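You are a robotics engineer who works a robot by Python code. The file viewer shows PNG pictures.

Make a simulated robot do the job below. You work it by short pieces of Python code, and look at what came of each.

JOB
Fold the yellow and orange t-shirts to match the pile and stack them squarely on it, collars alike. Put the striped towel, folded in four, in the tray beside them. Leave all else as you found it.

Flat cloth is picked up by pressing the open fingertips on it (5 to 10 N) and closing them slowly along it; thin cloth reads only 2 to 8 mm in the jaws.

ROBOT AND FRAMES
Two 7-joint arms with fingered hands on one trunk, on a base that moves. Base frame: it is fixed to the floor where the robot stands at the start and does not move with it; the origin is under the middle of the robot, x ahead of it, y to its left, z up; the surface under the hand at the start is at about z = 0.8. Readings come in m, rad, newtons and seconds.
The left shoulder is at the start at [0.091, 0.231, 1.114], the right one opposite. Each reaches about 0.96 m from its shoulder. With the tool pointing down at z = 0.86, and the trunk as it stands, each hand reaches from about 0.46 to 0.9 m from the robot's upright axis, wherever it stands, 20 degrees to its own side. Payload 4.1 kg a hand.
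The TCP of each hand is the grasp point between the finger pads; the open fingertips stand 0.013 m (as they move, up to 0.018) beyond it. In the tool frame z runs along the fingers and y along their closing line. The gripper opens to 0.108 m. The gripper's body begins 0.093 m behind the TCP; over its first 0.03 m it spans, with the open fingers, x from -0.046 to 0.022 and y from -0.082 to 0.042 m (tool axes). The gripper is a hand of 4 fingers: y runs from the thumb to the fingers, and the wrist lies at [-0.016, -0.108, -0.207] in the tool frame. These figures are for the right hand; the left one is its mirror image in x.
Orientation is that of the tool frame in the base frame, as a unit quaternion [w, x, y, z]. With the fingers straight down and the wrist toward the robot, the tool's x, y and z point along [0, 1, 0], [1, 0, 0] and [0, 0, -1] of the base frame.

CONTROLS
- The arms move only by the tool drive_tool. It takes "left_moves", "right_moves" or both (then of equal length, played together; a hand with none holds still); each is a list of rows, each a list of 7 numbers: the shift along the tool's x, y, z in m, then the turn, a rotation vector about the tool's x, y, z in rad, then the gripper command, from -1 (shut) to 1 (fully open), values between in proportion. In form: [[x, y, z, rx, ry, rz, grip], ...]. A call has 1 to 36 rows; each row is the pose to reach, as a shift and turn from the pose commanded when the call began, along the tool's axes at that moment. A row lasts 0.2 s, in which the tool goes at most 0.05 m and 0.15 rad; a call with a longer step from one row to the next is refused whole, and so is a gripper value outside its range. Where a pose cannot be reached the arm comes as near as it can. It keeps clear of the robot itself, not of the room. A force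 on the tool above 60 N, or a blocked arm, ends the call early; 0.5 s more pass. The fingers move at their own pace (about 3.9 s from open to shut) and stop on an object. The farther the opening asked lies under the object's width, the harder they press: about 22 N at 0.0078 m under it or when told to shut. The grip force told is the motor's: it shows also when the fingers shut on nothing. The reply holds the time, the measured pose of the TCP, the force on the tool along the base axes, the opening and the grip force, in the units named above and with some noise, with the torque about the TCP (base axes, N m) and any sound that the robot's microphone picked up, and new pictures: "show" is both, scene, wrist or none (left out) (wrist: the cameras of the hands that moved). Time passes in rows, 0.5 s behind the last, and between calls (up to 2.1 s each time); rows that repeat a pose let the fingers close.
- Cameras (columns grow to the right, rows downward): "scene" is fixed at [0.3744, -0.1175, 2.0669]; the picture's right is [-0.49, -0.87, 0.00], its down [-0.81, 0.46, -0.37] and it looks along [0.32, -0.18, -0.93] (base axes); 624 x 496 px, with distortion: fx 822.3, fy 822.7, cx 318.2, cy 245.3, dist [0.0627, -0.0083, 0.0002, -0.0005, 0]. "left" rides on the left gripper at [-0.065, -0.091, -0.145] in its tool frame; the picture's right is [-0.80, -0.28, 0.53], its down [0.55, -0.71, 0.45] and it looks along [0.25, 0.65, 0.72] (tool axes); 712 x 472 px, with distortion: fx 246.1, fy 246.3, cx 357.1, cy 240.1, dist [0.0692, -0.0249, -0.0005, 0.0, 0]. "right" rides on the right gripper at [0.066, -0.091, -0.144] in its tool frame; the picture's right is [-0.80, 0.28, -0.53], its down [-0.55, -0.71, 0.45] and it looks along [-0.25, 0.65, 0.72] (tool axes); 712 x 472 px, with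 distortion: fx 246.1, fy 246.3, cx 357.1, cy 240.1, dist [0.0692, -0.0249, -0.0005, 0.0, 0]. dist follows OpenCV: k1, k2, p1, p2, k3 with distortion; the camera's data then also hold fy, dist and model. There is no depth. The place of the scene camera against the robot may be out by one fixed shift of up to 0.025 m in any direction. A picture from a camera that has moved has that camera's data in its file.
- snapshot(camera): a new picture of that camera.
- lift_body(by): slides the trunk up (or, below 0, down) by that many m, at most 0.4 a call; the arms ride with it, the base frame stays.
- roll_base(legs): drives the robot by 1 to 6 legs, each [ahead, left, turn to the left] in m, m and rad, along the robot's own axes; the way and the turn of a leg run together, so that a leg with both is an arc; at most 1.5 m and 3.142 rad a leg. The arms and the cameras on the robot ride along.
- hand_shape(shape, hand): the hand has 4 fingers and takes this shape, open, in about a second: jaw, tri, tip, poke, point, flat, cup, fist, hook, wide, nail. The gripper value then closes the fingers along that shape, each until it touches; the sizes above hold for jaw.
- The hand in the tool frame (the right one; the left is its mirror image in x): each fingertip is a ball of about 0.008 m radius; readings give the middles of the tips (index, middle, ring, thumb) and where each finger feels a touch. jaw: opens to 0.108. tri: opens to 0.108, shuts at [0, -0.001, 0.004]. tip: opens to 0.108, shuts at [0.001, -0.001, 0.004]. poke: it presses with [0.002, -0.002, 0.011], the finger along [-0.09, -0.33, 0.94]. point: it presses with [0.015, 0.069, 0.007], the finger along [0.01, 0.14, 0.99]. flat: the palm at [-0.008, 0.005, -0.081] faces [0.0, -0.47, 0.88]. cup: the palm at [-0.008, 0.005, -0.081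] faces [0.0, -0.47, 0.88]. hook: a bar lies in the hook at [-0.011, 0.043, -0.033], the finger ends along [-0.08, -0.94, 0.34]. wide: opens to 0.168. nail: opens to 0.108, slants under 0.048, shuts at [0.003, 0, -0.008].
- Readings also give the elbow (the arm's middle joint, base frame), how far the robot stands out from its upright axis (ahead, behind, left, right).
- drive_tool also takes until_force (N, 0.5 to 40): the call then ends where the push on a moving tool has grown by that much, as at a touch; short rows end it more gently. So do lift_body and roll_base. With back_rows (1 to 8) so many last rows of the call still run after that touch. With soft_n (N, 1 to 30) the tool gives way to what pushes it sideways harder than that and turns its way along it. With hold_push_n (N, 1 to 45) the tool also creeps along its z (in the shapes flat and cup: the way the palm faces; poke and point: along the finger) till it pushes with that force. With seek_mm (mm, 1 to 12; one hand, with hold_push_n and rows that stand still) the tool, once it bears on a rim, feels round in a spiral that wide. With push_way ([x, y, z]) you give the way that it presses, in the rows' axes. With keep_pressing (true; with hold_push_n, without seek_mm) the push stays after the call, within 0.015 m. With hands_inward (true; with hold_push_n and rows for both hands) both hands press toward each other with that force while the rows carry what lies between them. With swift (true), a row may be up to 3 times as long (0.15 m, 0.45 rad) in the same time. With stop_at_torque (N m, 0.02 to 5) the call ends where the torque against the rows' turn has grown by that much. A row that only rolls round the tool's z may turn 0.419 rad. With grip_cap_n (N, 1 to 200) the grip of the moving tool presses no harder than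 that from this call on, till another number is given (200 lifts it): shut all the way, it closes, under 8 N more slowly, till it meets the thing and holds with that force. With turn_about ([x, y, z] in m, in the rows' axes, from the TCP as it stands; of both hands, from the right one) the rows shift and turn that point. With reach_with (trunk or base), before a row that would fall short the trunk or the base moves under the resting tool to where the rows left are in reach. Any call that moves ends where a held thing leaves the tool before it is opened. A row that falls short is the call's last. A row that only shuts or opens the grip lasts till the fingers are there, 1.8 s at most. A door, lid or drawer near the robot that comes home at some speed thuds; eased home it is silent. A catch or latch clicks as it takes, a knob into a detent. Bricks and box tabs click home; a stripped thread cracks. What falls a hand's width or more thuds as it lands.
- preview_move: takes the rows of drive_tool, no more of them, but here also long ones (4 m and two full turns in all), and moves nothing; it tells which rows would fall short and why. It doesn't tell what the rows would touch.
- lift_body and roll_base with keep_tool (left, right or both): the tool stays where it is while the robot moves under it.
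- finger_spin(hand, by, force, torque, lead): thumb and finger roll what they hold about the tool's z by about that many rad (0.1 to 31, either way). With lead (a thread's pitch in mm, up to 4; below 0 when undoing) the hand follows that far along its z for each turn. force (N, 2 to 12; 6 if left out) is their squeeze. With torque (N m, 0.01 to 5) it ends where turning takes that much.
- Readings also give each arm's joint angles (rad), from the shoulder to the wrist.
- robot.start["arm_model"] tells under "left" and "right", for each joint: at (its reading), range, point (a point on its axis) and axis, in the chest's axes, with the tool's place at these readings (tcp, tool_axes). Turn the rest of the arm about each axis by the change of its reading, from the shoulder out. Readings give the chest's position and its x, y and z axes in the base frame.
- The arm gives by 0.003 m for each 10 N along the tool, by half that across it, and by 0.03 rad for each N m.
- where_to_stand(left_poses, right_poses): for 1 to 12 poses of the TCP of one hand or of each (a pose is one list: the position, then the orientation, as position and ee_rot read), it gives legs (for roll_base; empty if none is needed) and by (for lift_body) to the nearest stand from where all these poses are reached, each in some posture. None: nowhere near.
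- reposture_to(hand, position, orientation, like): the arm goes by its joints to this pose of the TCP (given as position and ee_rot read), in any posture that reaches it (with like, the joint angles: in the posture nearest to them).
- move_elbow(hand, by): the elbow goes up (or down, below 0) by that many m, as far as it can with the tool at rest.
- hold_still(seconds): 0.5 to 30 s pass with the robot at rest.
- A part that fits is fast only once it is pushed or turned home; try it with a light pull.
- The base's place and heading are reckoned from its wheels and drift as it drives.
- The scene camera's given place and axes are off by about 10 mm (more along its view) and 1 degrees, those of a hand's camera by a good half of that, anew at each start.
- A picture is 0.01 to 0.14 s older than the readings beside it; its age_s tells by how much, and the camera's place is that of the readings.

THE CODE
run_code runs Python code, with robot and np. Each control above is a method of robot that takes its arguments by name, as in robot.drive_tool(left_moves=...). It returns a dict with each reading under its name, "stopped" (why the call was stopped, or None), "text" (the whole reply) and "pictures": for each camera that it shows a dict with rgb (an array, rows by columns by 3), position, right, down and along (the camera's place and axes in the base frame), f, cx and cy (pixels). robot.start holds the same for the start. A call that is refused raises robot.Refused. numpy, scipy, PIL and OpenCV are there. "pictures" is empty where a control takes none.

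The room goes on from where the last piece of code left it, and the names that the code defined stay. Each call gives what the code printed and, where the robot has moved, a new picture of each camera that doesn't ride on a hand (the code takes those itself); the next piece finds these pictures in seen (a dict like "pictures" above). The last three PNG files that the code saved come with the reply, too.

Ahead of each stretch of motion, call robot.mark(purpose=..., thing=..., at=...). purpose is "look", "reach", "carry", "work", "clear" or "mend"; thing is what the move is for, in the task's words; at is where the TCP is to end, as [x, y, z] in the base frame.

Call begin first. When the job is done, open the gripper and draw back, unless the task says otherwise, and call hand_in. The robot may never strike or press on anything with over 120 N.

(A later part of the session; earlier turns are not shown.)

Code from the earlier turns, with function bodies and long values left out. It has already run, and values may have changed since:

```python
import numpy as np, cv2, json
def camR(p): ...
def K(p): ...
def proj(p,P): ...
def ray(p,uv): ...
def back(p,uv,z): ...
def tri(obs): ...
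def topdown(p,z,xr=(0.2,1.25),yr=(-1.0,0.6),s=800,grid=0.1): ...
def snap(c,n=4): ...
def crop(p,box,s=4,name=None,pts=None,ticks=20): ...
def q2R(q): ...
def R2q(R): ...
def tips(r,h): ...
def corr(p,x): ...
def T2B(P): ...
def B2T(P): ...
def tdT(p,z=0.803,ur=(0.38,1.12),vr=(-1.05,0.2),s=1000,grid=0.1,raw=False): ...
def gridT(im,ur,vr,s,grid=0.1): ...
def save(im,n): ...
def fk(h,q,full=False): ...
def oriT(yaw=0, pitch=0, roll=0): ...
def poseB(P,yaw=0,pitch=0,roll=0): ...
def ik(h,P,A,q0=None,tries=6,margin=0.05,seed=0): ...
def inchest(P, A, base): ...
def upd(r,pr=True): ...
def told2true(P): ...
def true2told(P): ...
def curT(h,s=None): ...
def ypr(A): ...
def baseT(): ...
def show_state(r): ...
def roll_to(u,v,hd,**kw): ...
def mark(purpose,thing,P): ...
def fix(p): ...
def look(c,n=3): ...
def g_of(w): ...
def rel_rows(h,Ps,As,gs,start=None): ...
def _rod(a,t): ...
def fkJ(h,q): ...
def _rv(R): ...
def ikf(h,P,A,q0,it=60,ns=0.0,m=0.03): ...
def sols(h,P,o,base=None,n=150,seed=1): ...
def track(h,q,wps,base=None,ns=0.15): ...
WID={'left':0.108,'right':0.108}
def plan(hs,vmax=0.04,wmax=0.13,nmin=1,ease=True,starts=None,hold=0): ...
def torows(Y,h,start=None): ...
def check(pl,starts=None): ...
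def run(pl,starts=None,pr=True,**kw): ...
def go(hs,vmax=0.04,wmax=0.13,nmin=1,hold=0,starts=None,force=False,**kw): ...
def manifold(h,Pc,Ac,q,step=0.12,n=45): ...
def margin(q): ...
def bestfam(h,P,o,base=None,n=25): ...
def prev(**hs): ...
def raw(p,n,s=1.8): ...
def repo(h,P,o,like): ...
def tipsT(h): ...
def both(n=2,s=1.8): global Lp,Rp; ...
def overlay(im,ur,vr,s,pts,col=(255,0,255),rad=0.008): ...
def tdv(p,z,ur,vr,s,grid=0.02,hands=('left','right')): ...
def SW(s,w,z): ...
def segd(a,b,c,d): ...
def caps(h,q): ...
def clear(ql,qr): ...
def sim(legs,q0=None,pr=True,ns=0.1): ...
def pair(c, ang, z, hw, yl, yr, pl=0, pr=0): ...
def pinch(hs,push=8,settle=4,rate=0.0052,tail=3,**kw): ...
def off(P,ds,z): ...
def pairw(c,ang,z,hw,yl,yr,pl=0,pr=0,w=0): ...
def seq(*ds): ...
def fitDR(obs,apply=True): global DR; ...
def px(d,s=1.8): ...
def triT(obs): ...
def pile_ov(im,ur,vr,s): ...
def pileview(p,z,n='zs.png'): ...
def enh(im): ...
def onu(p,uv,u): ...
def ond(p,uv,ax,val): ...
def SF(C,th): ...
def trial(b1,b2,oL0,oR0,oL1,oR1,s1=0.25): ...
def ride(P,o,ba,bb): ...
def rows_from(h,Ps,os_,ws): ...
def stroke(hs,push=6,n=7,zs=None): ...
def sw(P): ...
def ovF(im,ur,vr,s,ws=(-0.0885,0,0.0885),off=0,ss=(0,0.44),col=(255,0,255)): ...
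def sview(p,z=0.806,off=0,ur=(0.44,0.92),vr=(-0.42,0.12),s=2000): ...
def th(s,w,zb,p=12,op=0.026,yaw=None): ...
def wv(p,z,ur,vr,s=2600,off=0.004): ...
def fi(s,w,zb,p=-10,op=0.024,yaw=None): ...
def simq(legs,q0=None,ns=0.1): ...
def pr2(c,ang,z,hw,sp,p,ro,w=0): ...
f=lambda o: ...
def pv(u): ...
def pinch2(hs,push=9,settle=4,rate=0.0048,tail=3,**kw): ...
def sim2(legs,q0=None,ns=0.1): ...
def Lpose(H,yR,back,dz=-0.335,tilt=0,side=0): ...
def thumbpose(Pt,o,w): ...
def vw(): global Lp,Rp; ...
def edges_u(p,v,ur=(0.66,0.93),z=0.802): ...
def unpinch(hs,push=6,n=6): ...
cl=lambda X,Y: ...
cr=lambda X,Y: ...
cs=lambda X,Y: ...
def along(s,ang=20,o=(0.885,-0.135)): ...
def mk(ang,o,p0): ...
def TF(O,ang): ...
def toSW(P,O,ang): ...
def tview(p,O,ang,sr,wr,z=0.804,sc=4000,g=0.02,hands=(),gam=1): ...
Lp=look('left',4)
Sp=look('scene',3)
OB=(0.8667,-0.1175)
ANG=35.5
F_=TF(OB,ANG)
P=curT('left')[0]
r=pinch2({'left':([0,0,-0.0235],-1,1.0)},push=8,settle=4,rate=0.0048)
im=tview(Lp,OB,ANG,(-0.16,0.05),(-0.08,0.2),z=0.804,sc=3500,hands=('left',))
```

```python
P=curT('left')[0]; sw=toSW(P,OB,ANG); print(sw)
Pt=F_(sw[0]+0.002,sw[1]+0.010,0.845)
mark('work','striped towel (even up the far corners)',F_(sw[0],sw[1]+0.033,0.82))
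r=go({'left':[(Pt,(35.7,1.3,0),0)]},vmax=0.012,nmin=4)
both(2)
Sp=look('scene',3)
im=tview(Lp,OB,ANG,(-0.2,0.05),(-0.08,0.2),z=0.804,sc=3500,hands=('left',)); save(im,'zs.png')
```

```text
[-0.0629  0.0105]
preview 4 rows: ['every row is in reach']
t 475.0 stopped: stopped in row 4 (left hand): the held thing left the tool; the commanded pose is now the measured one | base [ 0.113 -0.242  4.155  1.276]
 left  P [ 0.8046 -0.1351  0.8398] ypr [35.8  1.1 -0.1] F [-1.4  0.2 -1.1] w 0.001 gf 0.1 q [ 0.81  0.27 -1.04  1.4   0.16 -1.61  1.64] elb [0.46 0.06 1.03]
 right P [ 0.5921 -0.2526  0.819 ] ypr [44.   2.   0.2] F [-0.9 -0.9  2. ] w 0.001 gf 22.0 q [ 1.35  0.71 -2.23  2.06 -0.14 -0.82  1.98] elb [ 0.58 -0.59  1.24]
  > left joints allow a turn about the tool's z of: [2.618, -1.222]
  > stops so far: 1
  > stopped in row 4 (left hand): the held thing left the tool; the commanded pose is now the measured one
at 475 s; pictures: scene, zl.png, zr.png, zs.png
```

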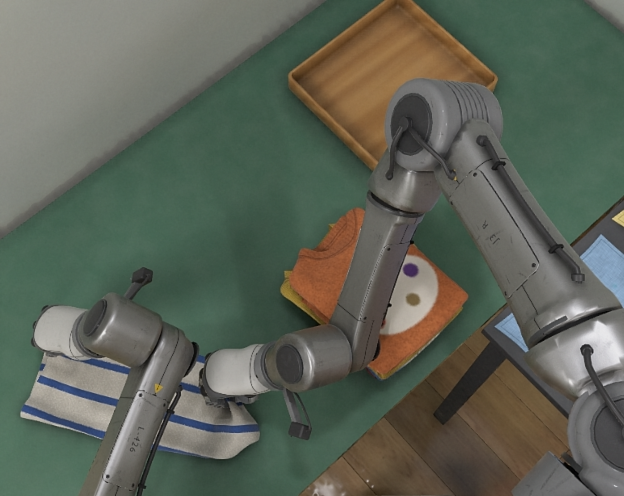

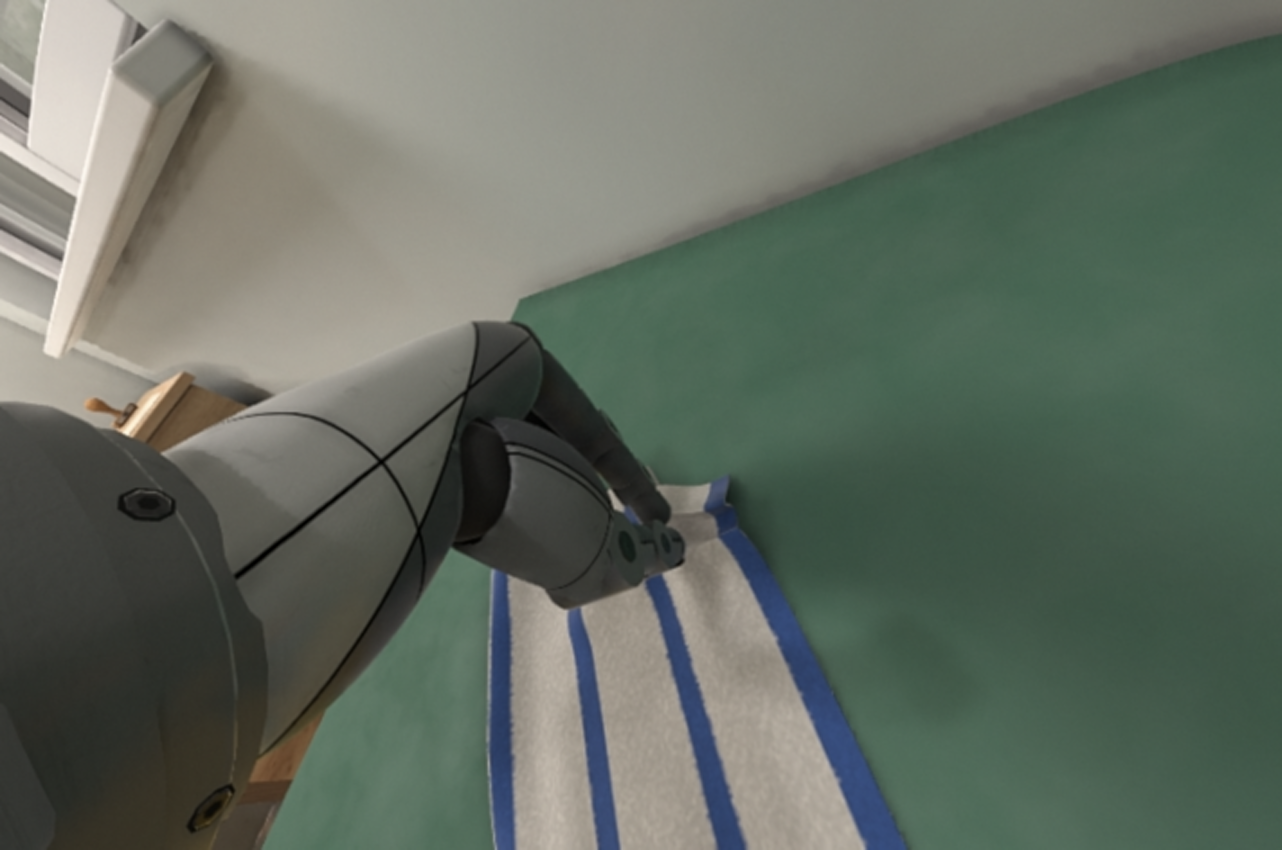

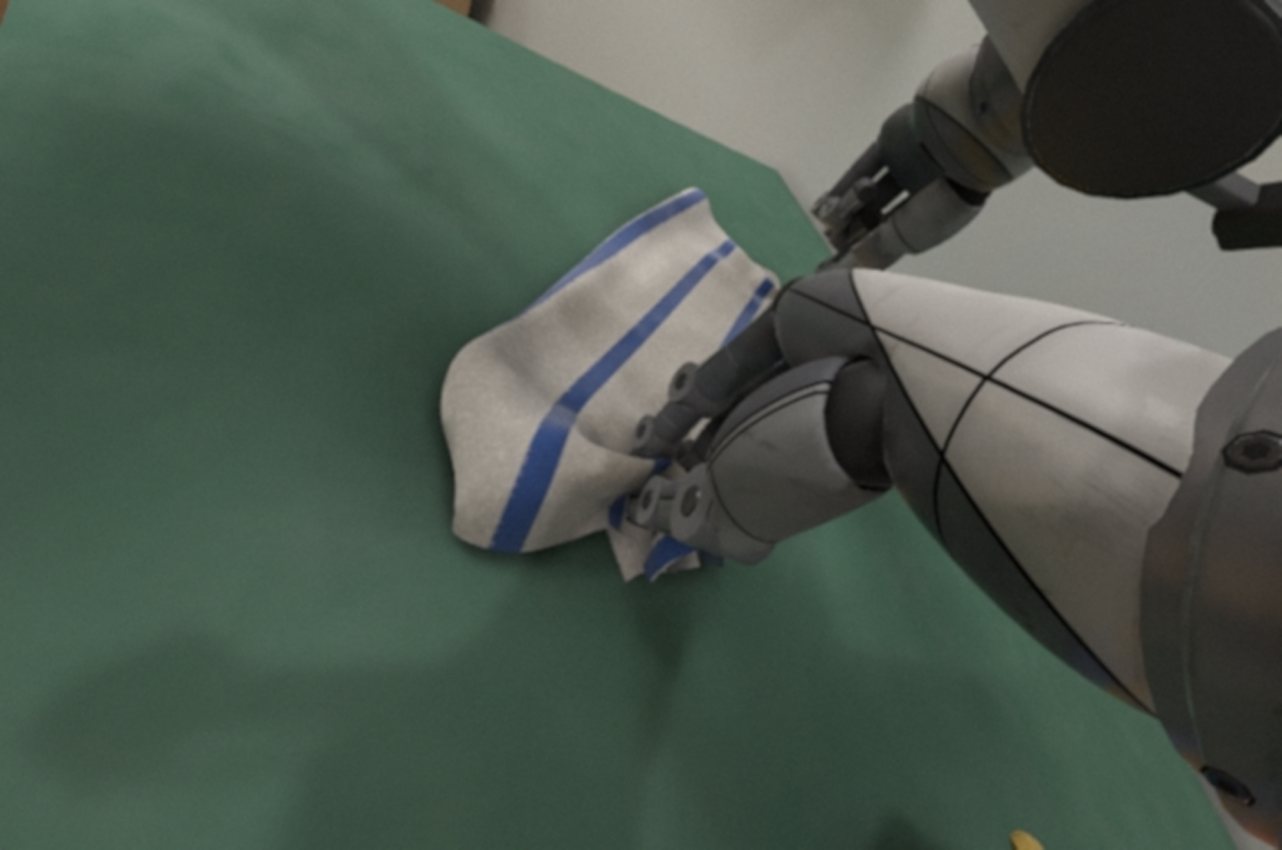

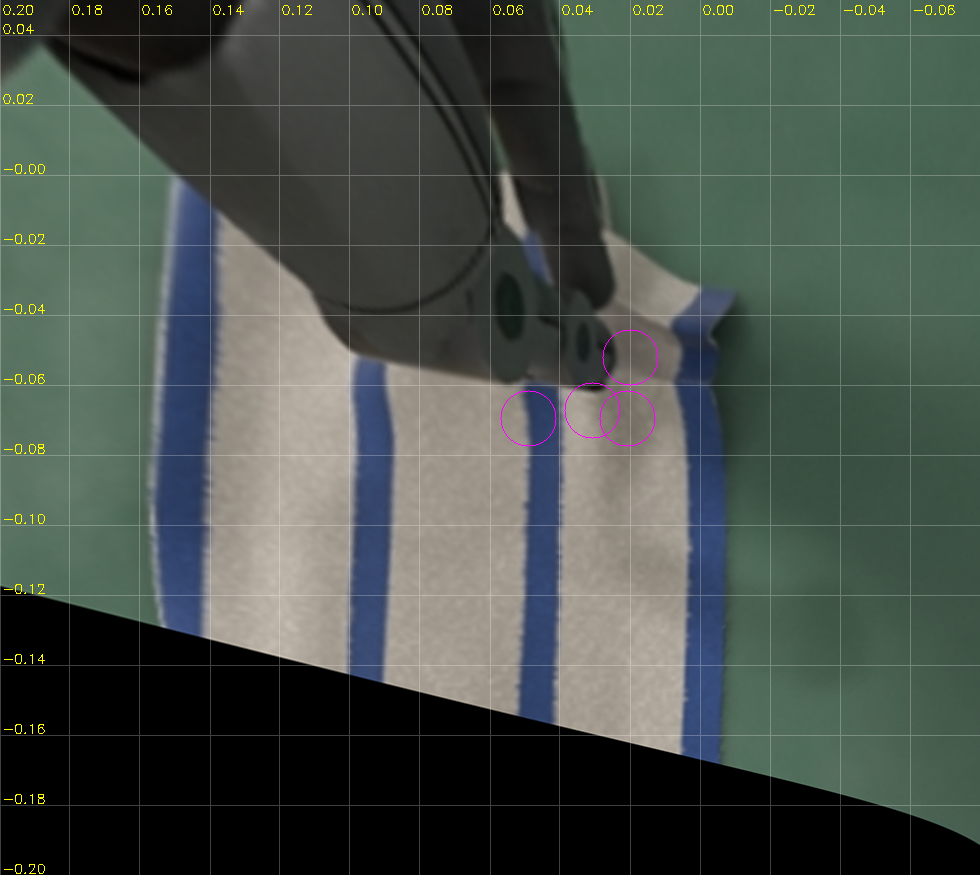

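```python
Lp=look('left',4)
crop(Lp,(320,245,440,325),9,'zl.png')
Rp=look('right',3)
crop(Rp,(360,90,480,200),8,'zr.png')
Sp=look('scene',4)
crop(Sp,(0,290,130,440),7,'zs.png')
```

```text
at 475 s; pictures: zl.png, zr.png, zs.png
```

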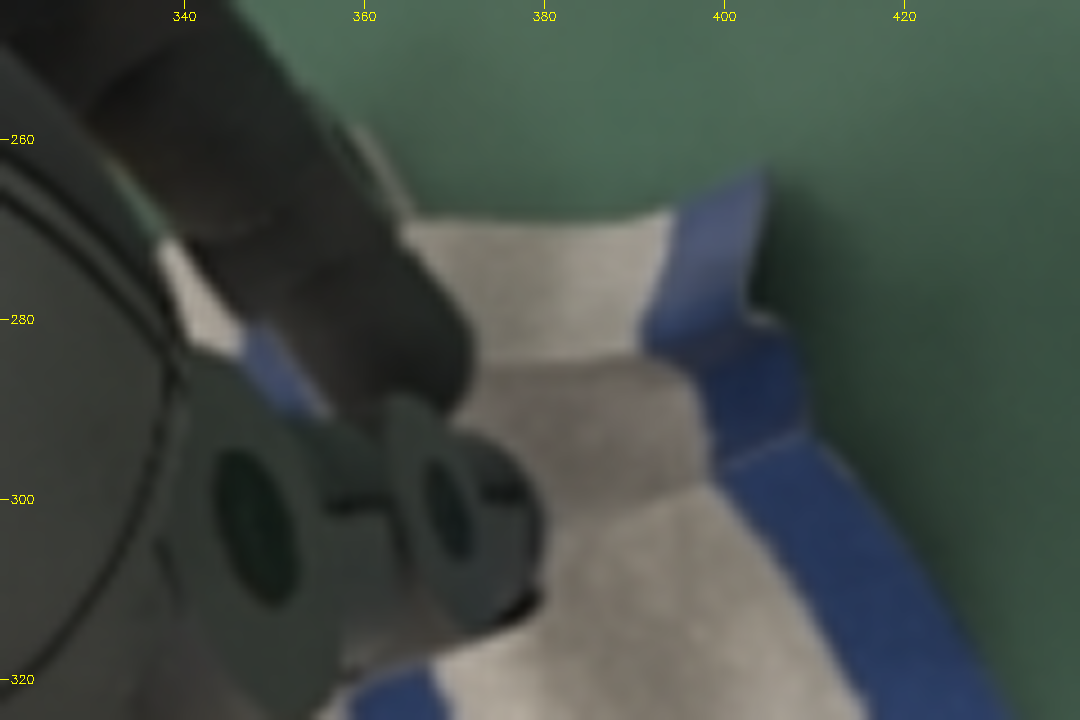

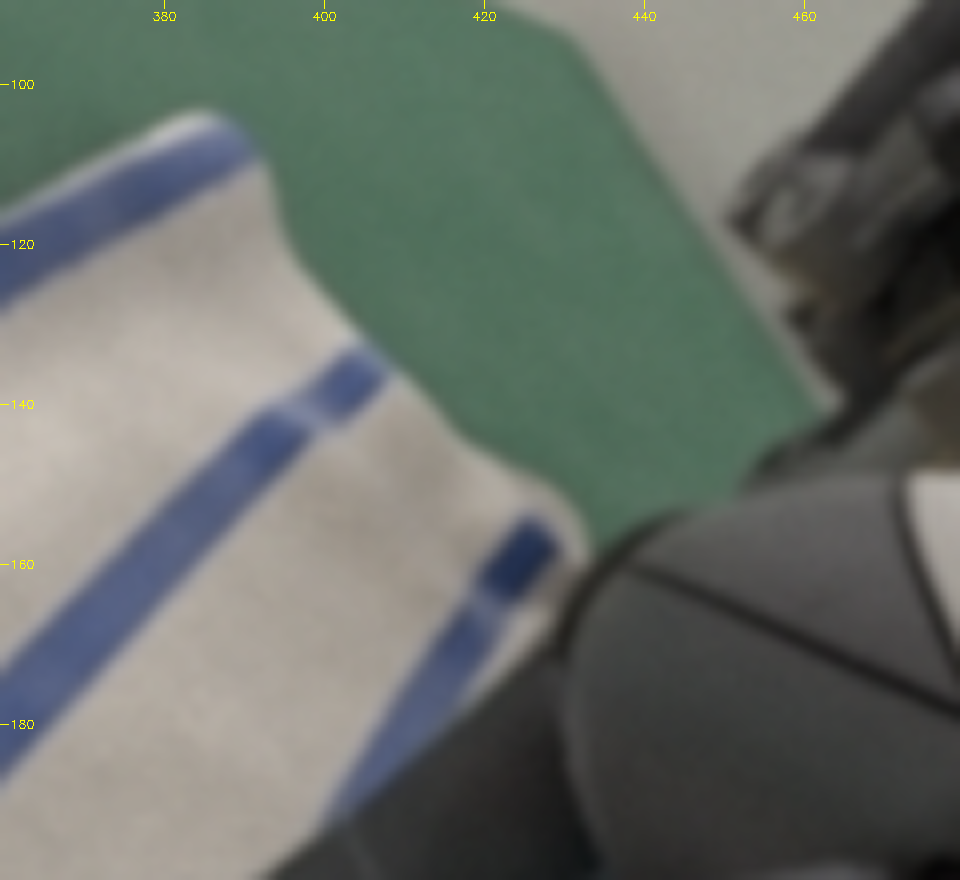

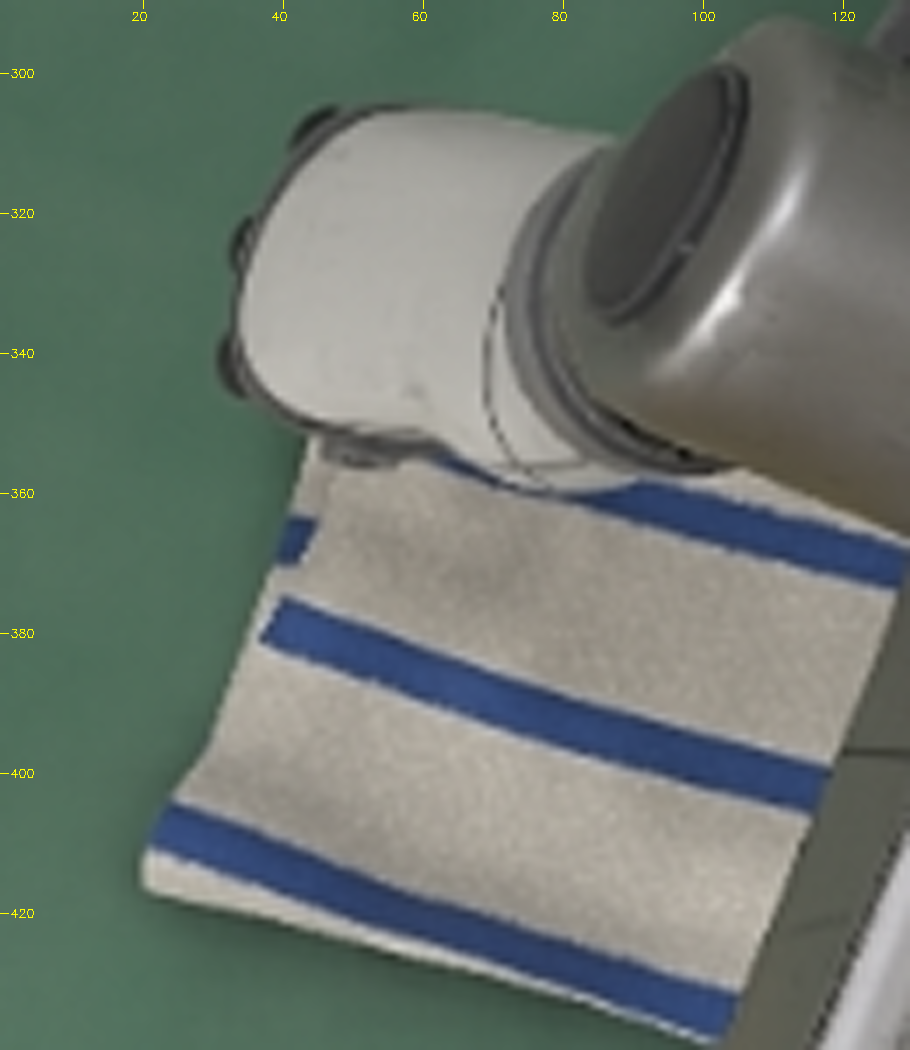

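```python
Pt=F_(-0.0665,0.003,0.834)
for rr in (-2,2): print(rr, oriT(35.5,1.2,rr)[:,0])
roll=2 if oriT(35.5,1.2,2)[2,0]>0 else -2
mark('mend','striped towel (top far corner)',F_(-0.085,0.003,0.814))
r=upd(robot.hand_shape(shape='jaw',hand='left')); WID['left']=0.108
r=go({'left':[(Pt,(35.5,1.2,roll),0.042)]},vmax=0.012,hold=2)
print(np.round(toSW(tipsT('left'),OB,ANG),4), tipsT('left')[:,2])
Lp=look('left',3); raw(Lp,'zl.png',1.8)
im=tview(Lp,OB,ANG,(-0.16,0.04),(-0.06,0.17),z=0.804,sc=4000,hands=('left',)); save(im,'zs.png')
```

```text
-2 [-0.5798  0.814  -0.0349]
2 [-0.5809  0.8132  0.0349]
t 475.9 stopped: None | base [ 0.113 -0.242  4.27   1.276]
 left  P [ 0.8051 -0.1349  0.8401] ypr [35.8  1.1 -0.1] F [-1.2  0.  -1.3] w 0.1026 gf 0.0 q [ 0.81  0.27 -1.04  1.4   0.16 -1.61  1.64] elb [0.46 0.06 1.03]
 right P [ 0.5921 -0.2525  0.819 ] ypr [44.   2.   0.2] F [-0.9 -0.9  2. ] w 0.001 gf 22.3 q [ 1.35  0.71 -2.23  2.06 -0.14 -0.82  1.98] elb [ 0.58 -0.59  1.24]
  > stops so far: 1
preview 14 rows: ['every row is in reach']
t 479.2 stopped: None | base [ 0.113 -0.242  4.27   1.276]
 left  P [ 0.8102 -0.1541  0.8341] ypr [35.8  1.1  1.6] F [-0.3  0.7  0. ] w 0.0416 gf 0.1 q [ 0.84  0.21 -1.06  1.3   0.17 -1.61  1.64] elb [0.47 0.04 1.03]
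 right P [ 0.592  -0.2526  0.8189] ypr [44.   2.   0.2] F [-1.  -0.8  2.1] w 0.001 gf 22.0 q [ 1.35  0.71 -2.23  2.06 -0.14 -0.82  1.98] elb [ 0.58 -0.59  1.24]
  > left_mean force: [-0.23, 0.74, -0.02]
  > right_mean force: [-0.93, -0.89, 2.12]
  > left joints allow a turn about the tool's z of: [2.618, -1.047]
  > stops so far: 1
[[-0.0395 -0.0046]
 [-0.0382  0.013 ]
 [-0.0372  0.0297]
 [-0.0954  0.0052]] [0.8292 0.8319 0.8352 0.8303]
at 479 s; pictures: scene, zl.png, zs.png
```

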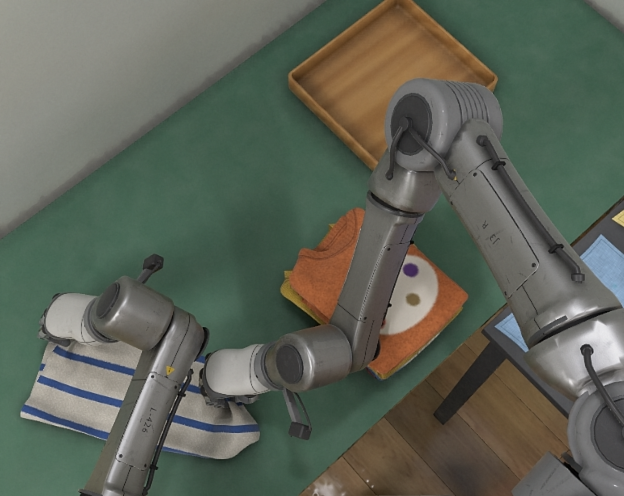

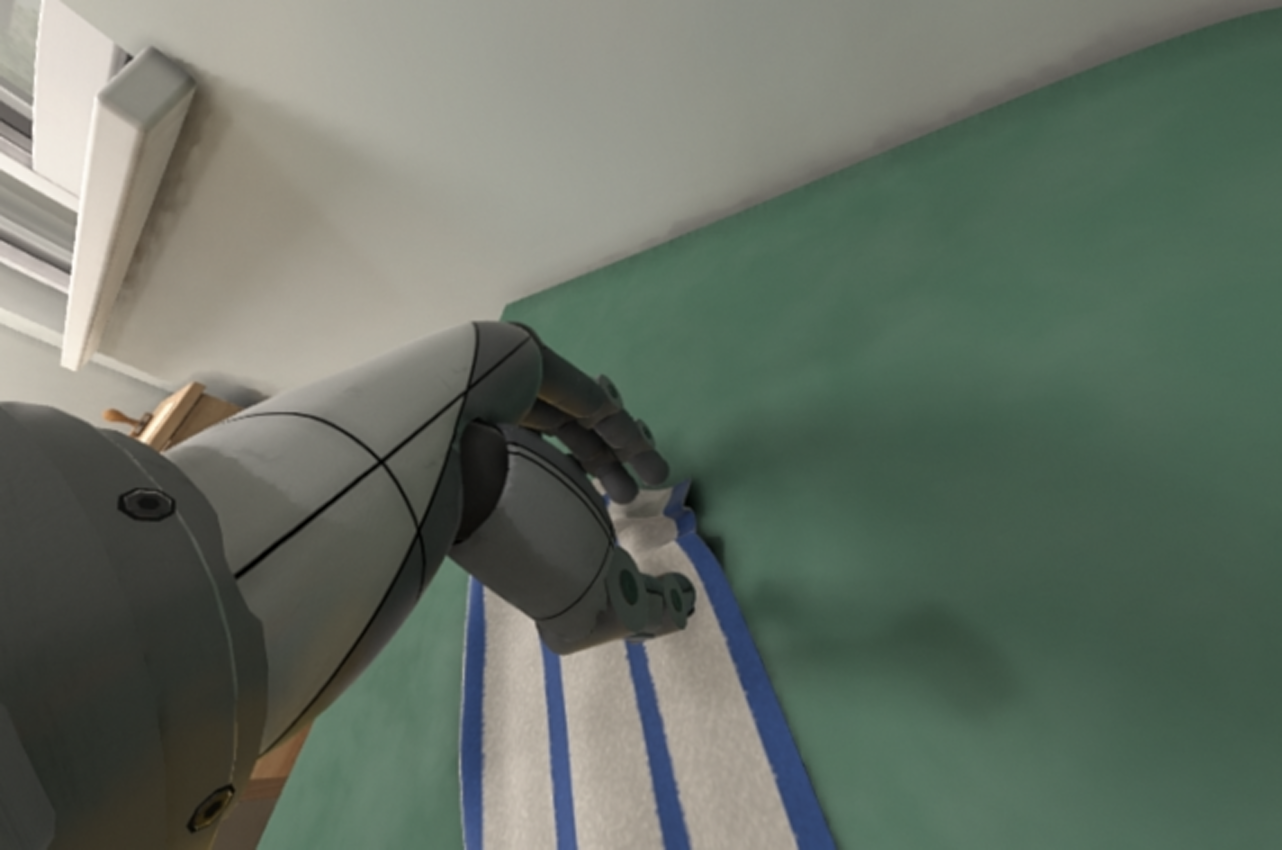

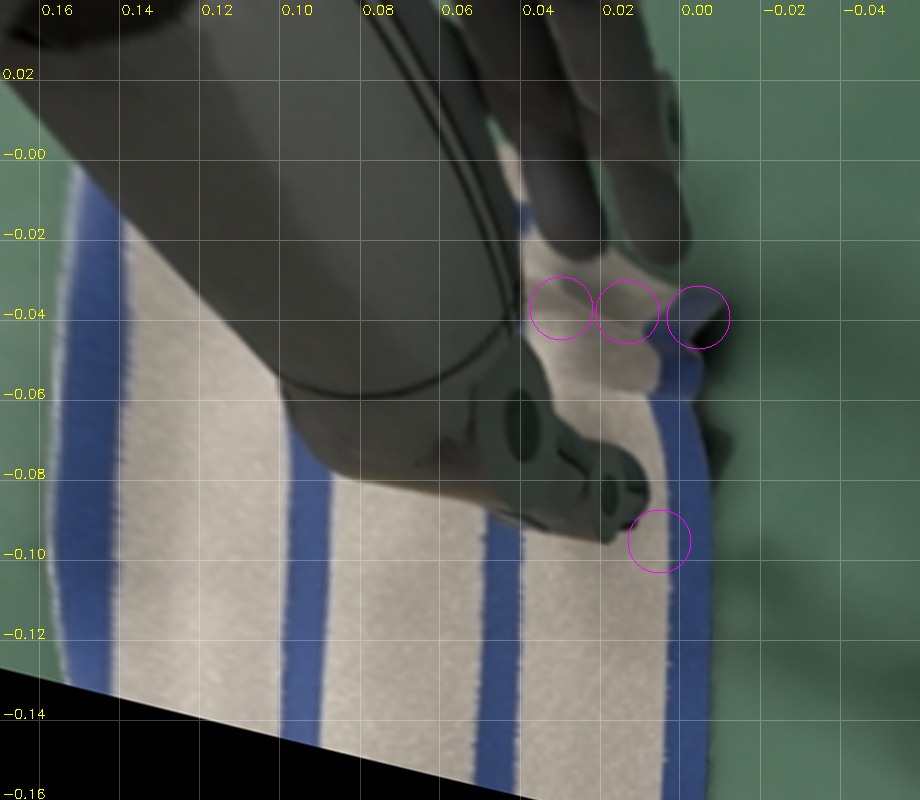

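```python
def pinch3(hs,push=9,settle=4,rate=0.0048,tail=3,**kw):
    """hs: hand -> (table-frame shift, anchor, dpitch deg, droll deg)"""
    D={h:np.array(v[0],float) for h,v in hs.items()}
    nd=max(2,int(np.ceil(max(np.linalg.norm(d) for d in D.values())/0.008))); nc=int(np.ceil(max(WID[h] for h in hs)/rate)); a={}
    for h,(dz,an,dp,dr) in hs.items():
        A=curT(h)[1]; d=A.T@D[h]; yh=A[:,1]*[1,1,0]; yh=A.T@(yh/np.linalg.norm(yh))*np.linalg.norm(A[:2,1]); rv=np.radians([-dp,dr,0])
        w0=WID[h]; rows=[list(d*(k+1)/nd)+list(rv*(k+1)/nd)+[g_of(w0)] for k in range(nd)]+[list(d)+list(rv)+[g_of(w0)]]*settle
        for k in range(nc):
            w=max(0,w0-rate*(k+1)); w=0 if w<0.004 else w
            rows.append(list(d+yh*an*(w0-max(w,0.004))/2)+list(rv)+[g_of(w)])
        rows+=[rows[-1][:6]+[-1]]*tail
        a[h+'_moves']=[[float(x) for x in r] for r in rows]; WID[h]=0
    return upd(robot.drive_tool(**a,hold_push_n=push,**kw))
eS=F_(1,0,0)-F_(0,0,0); eW=F_(0,1,0)-F_(0,0,0)
r=pinch3({'left':(eW*0.0025-eS*0.001+np.array([0,0,-0.0205]),-1,0.0,-2.2)},push=9,settle=4)
print(np.round(toSW(tipsT('left'),OB,ANG),4), tipsT('left')[:,2])
Lp=look('left',3); crop(Lp,(300,230,460,350),7,'zl.png')
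im=tview(Lp,OB,ANG,(-0.16,0.04),(-0.06,0.17),z=0.804,sc=4000,hands=('left',)); save(im,'zs.png')
```

```text
t 483.5 stopped: None | base [ 0.113 -0.242  4.27   1.276]
 left  P [ 0.7934 -0.1637  0.8135] ypr [35.4  1.3 -0.5] F [0.2 1.2 4. ] w 0.004 gf 22.0 q [ 0.78  0.21 -1.07  1.33  0.11 -1.58  1.68] elb [0.45 0.04 1.02]
 right P [ 0.5916 -0.2526  0.8192] ypr [44.   2.   0.1] F [ 0.3 -0.5  0.6] w 0.001 gf 22.4 q [ 1.35  0.71 -2.23  2.06 -0.14 -0.82  1.98] elb [ 0.58 -0.59  1.24]
  > left_mean force: [0.63, 1.29, 9.78]
  > right_mean force: [0.37, -0.58, 0.56]
  > left joints allow a turn about the tool's z of: [1.745, -1.047]
  > stops so far: 1
[[-0.0774 -0.0033]
 [-0.0802  0.0151]
 [-0.08    0.032 ]
 [-0.085   0.0019]] [0.8104 0.8119 0.8135 0.8144]
at 484 s; pictures: scene, zl.png, zs.png
```

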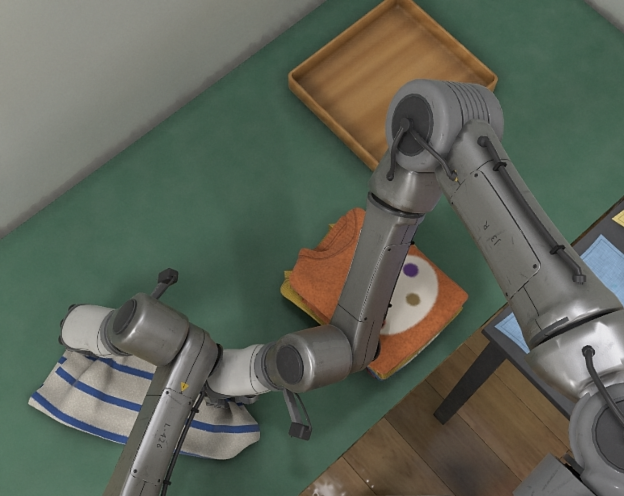

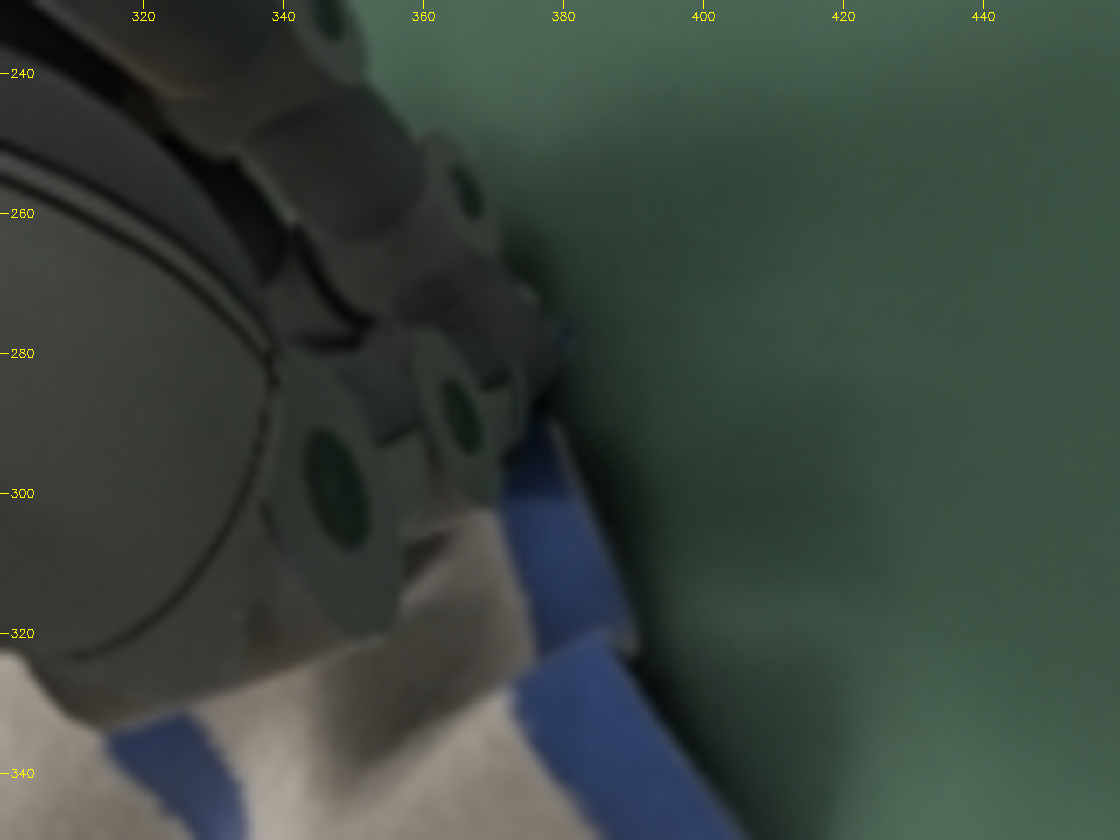

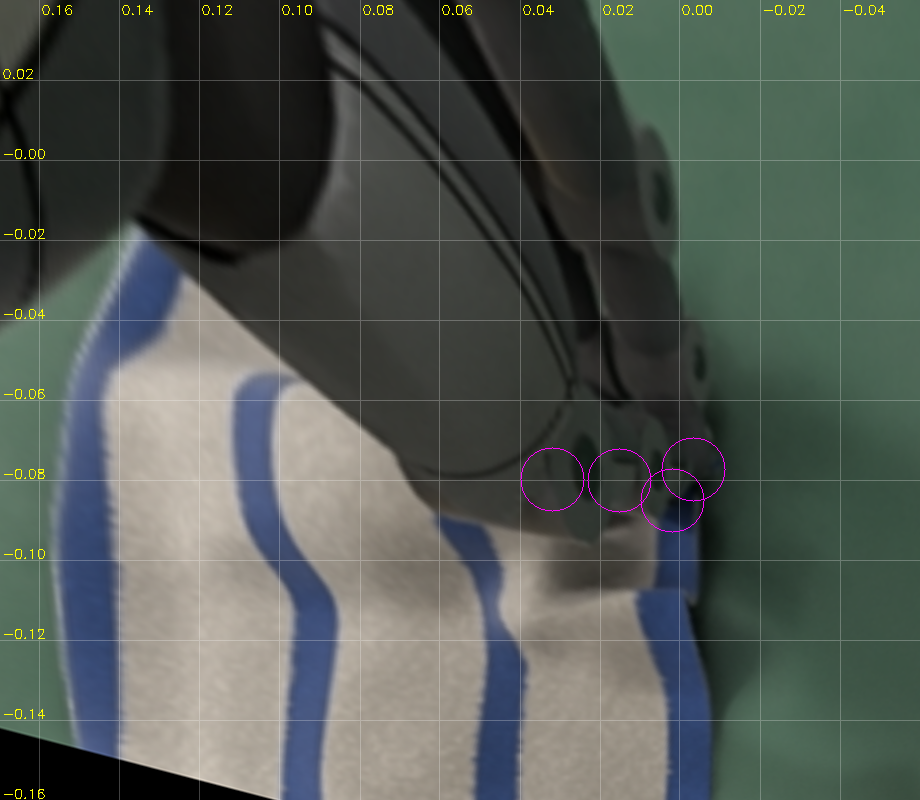

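```python
P=curT('left')[0]; sw=toSW(P,OB,ANG); print(sw)
Pt=F_(sw[0]+0.022,sw[1]+0.006,0.845)
mark('work','striped towel (even up the far corners)',F_(sw[0]+0.03,sw[1]+0.033,0.82))
r=go({'left':[(F_(sw[0]+0.004,sw[1]+0.001,0.828),(35.4,1.3,-0.5),0),(Pt,(35.4,1.3,-0.5),0)]},vmax=0.01,nmin=5)
both(3)
Sp=look('scene',3)
im=tview(Lp,OB,ANG,(-0.2,0.05),(-0.08,0.2),z=0.804,sc=3500,hands=('left',)); save(im,'zs.png')
```

```text
[-0.0865  0.005 ]
preview 5 rows: ['every row is in reach']
t 484.7 stopped: stopped in row 3 (left hand): the held thing left the tool; the commanded pose is now the measured one | base [ 0.113 -0.242  4.155  1.276]
 left  P [ 0.797  -0.1576  0.8272] ypr [35.4  1.  -0.2] F [-0.1  1.4 -0.3] w 0.0 gf 21.3 q [ 0.79  0.22 -1.04  1.36  0.12 -1.61  1.65] elb [0.45 0.04 1.02]
 right P [ 0.5919 -0.2526  0.8192] ypr [44.   2.   0.1] F [-1.2 -0.3  1.5] w 0.001 gf 21.9 q [ 1.35  0.71 -2.23  2.06 -0.14 -0.82  1.98] elb [ 0.58 -0.59  1.24]
  > left joints allow a turn about the tool's z of: [2.618, -1.222]
  > stops so far: 1
  > stopped in row 3 (left hand): the held thing left the tool; the commanded pose is now the measured one
at 485 s; pictures: scene, zl.png, zr.png, zs.png
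```

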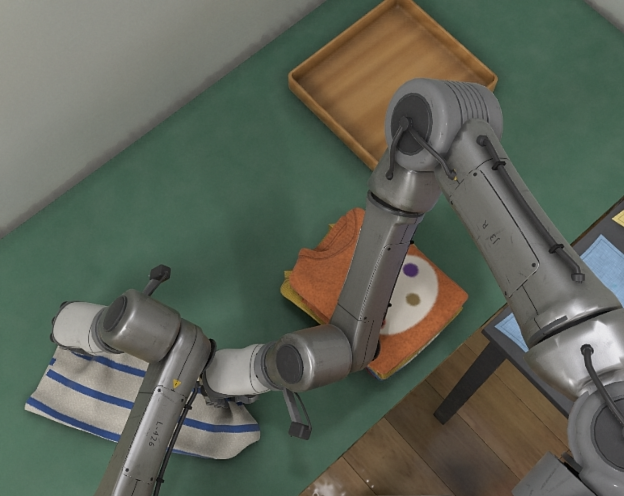

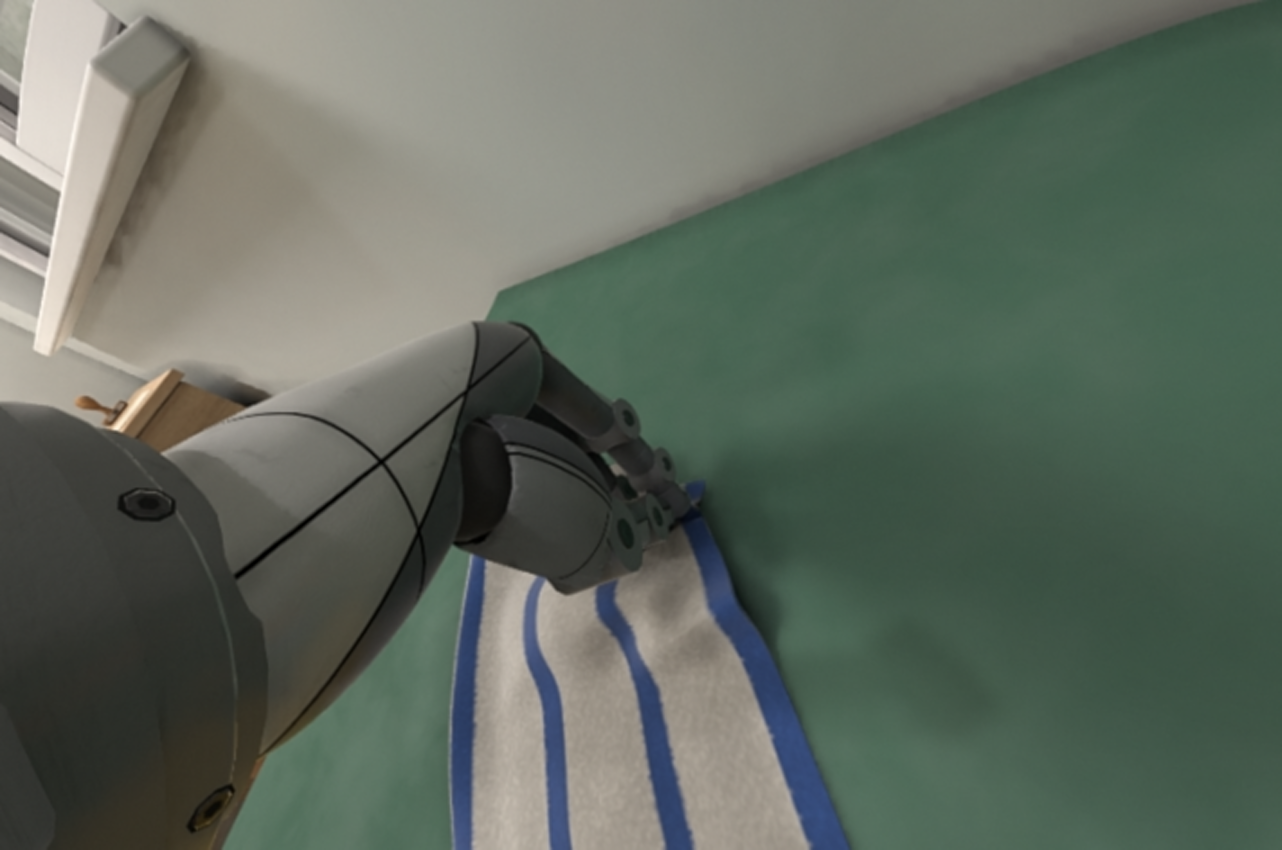

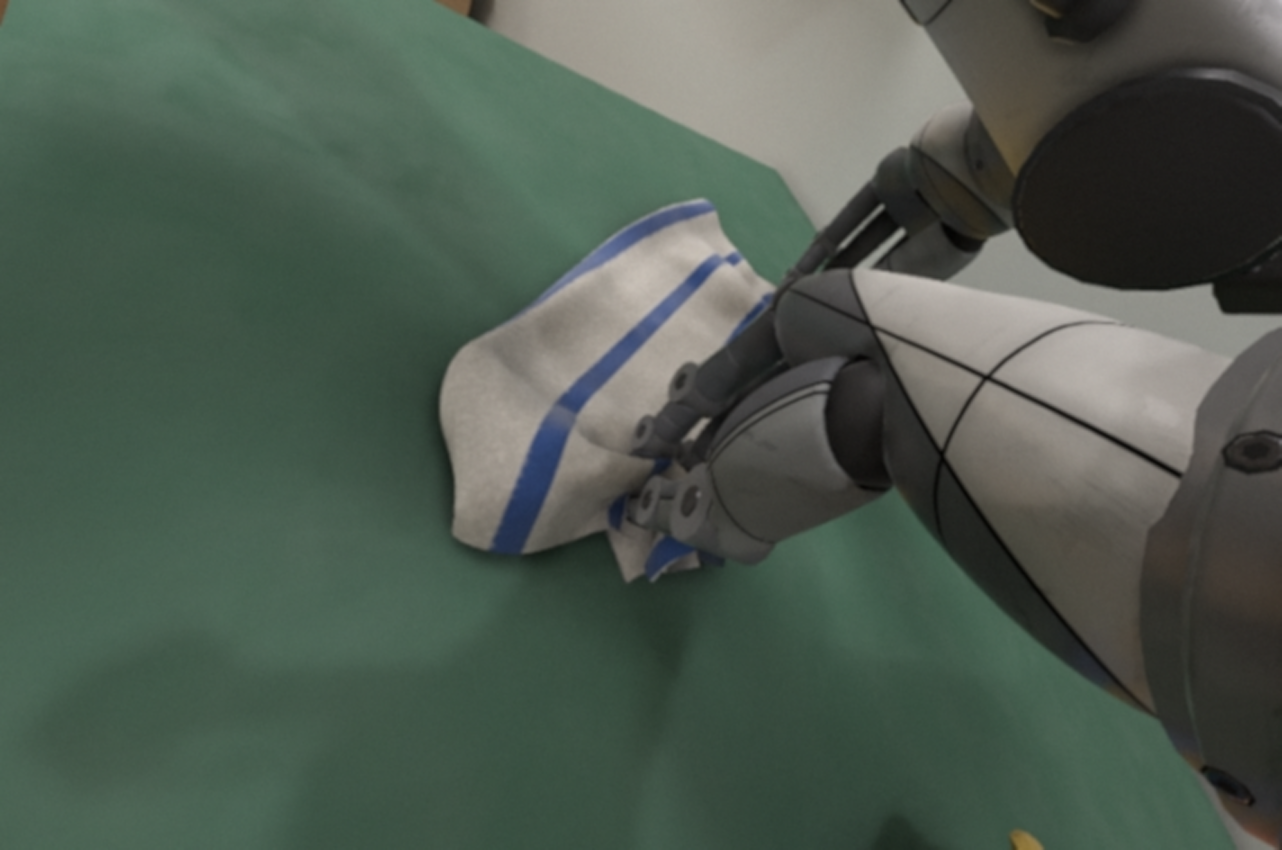

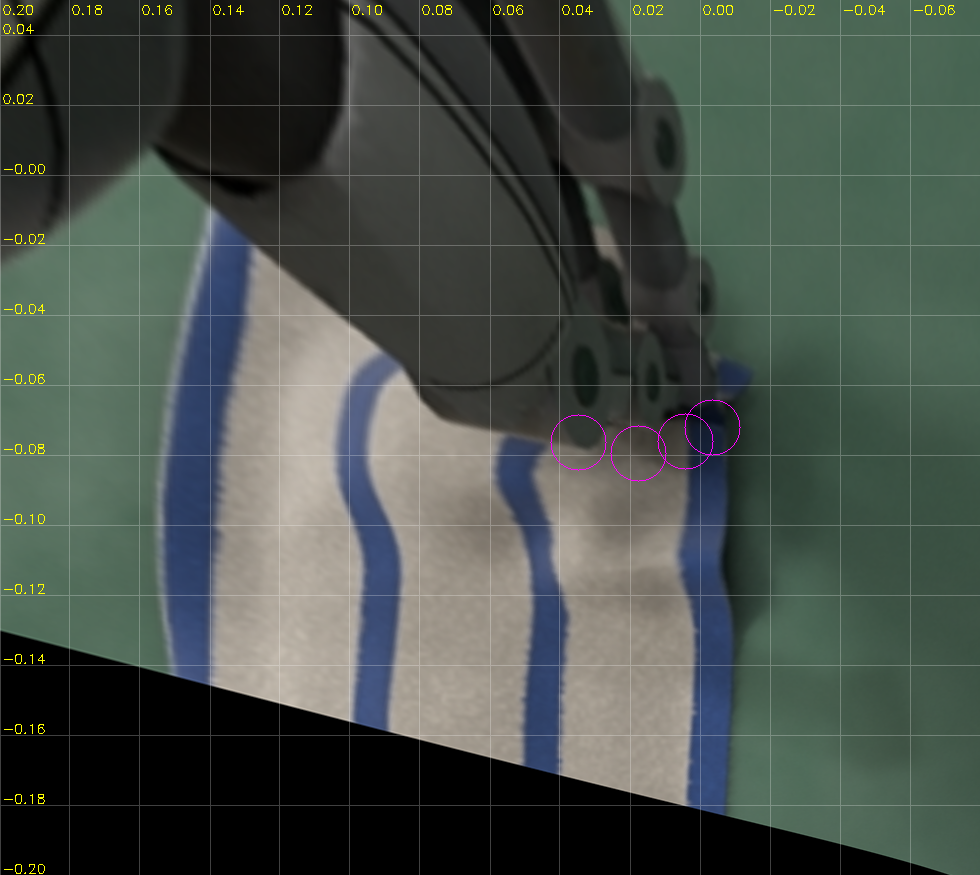

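```python
Pt=F_(-0.078,0.022,0.856)
mark('mend','striped towel (top far corner)',Pt)
r=go({'left':[(F_(-0.080,0.010,0.842),(35.4,1.3,0),0.02),(Pt,(35.4,1.3,0),0.05)]},vmax=0.012,nmin=5)
Lp0=Lp
Lp=look('left',4); crop(Lp,(320,235,460,345),8,'zl.png')
Sp=look('scene',3); crop(Sp,(0,290,150,440),6,'zr.png')
im=tview(Lp,OB,ANG,(-0.2,0.03),(-0.06,0.18),z=0.804,sc=4000,hands=('left',)); save(im,'zs.png')
```

```text
preview 10 rows: ['every row is in reach']
t 487.4 stopped: None | base [ 0.113 -0.242  4.155  1.276]
 left  P [ 0.7907 -0.145   0.8559] ypr [35.4  1.5 -0. ] F [-0.9 -0.2 -0.9] w 0.0439 gf 0.1 q [ 0.78  0.26 -1.01  1.46  0.12 -1.68  1.62] elb [0.45 0.06 1.02]
 right P [ 0.592  -0.2526  0.8189] ypr [44.   2.   0.2] F [-1.1 -0.4  1.7] w 0.001 gf 21.9 q [ 1.35  0.71 -2.23  2.06 -0.14 -0.82  1.98] elb [ 0.58 -0.59  1.24]
  > left joints allow a turn about the tool's z of: [2.967, -1.396]
  > stops so far: 1
at 487 s; pictures: scene, zl.png, zr.png, zs.png
```

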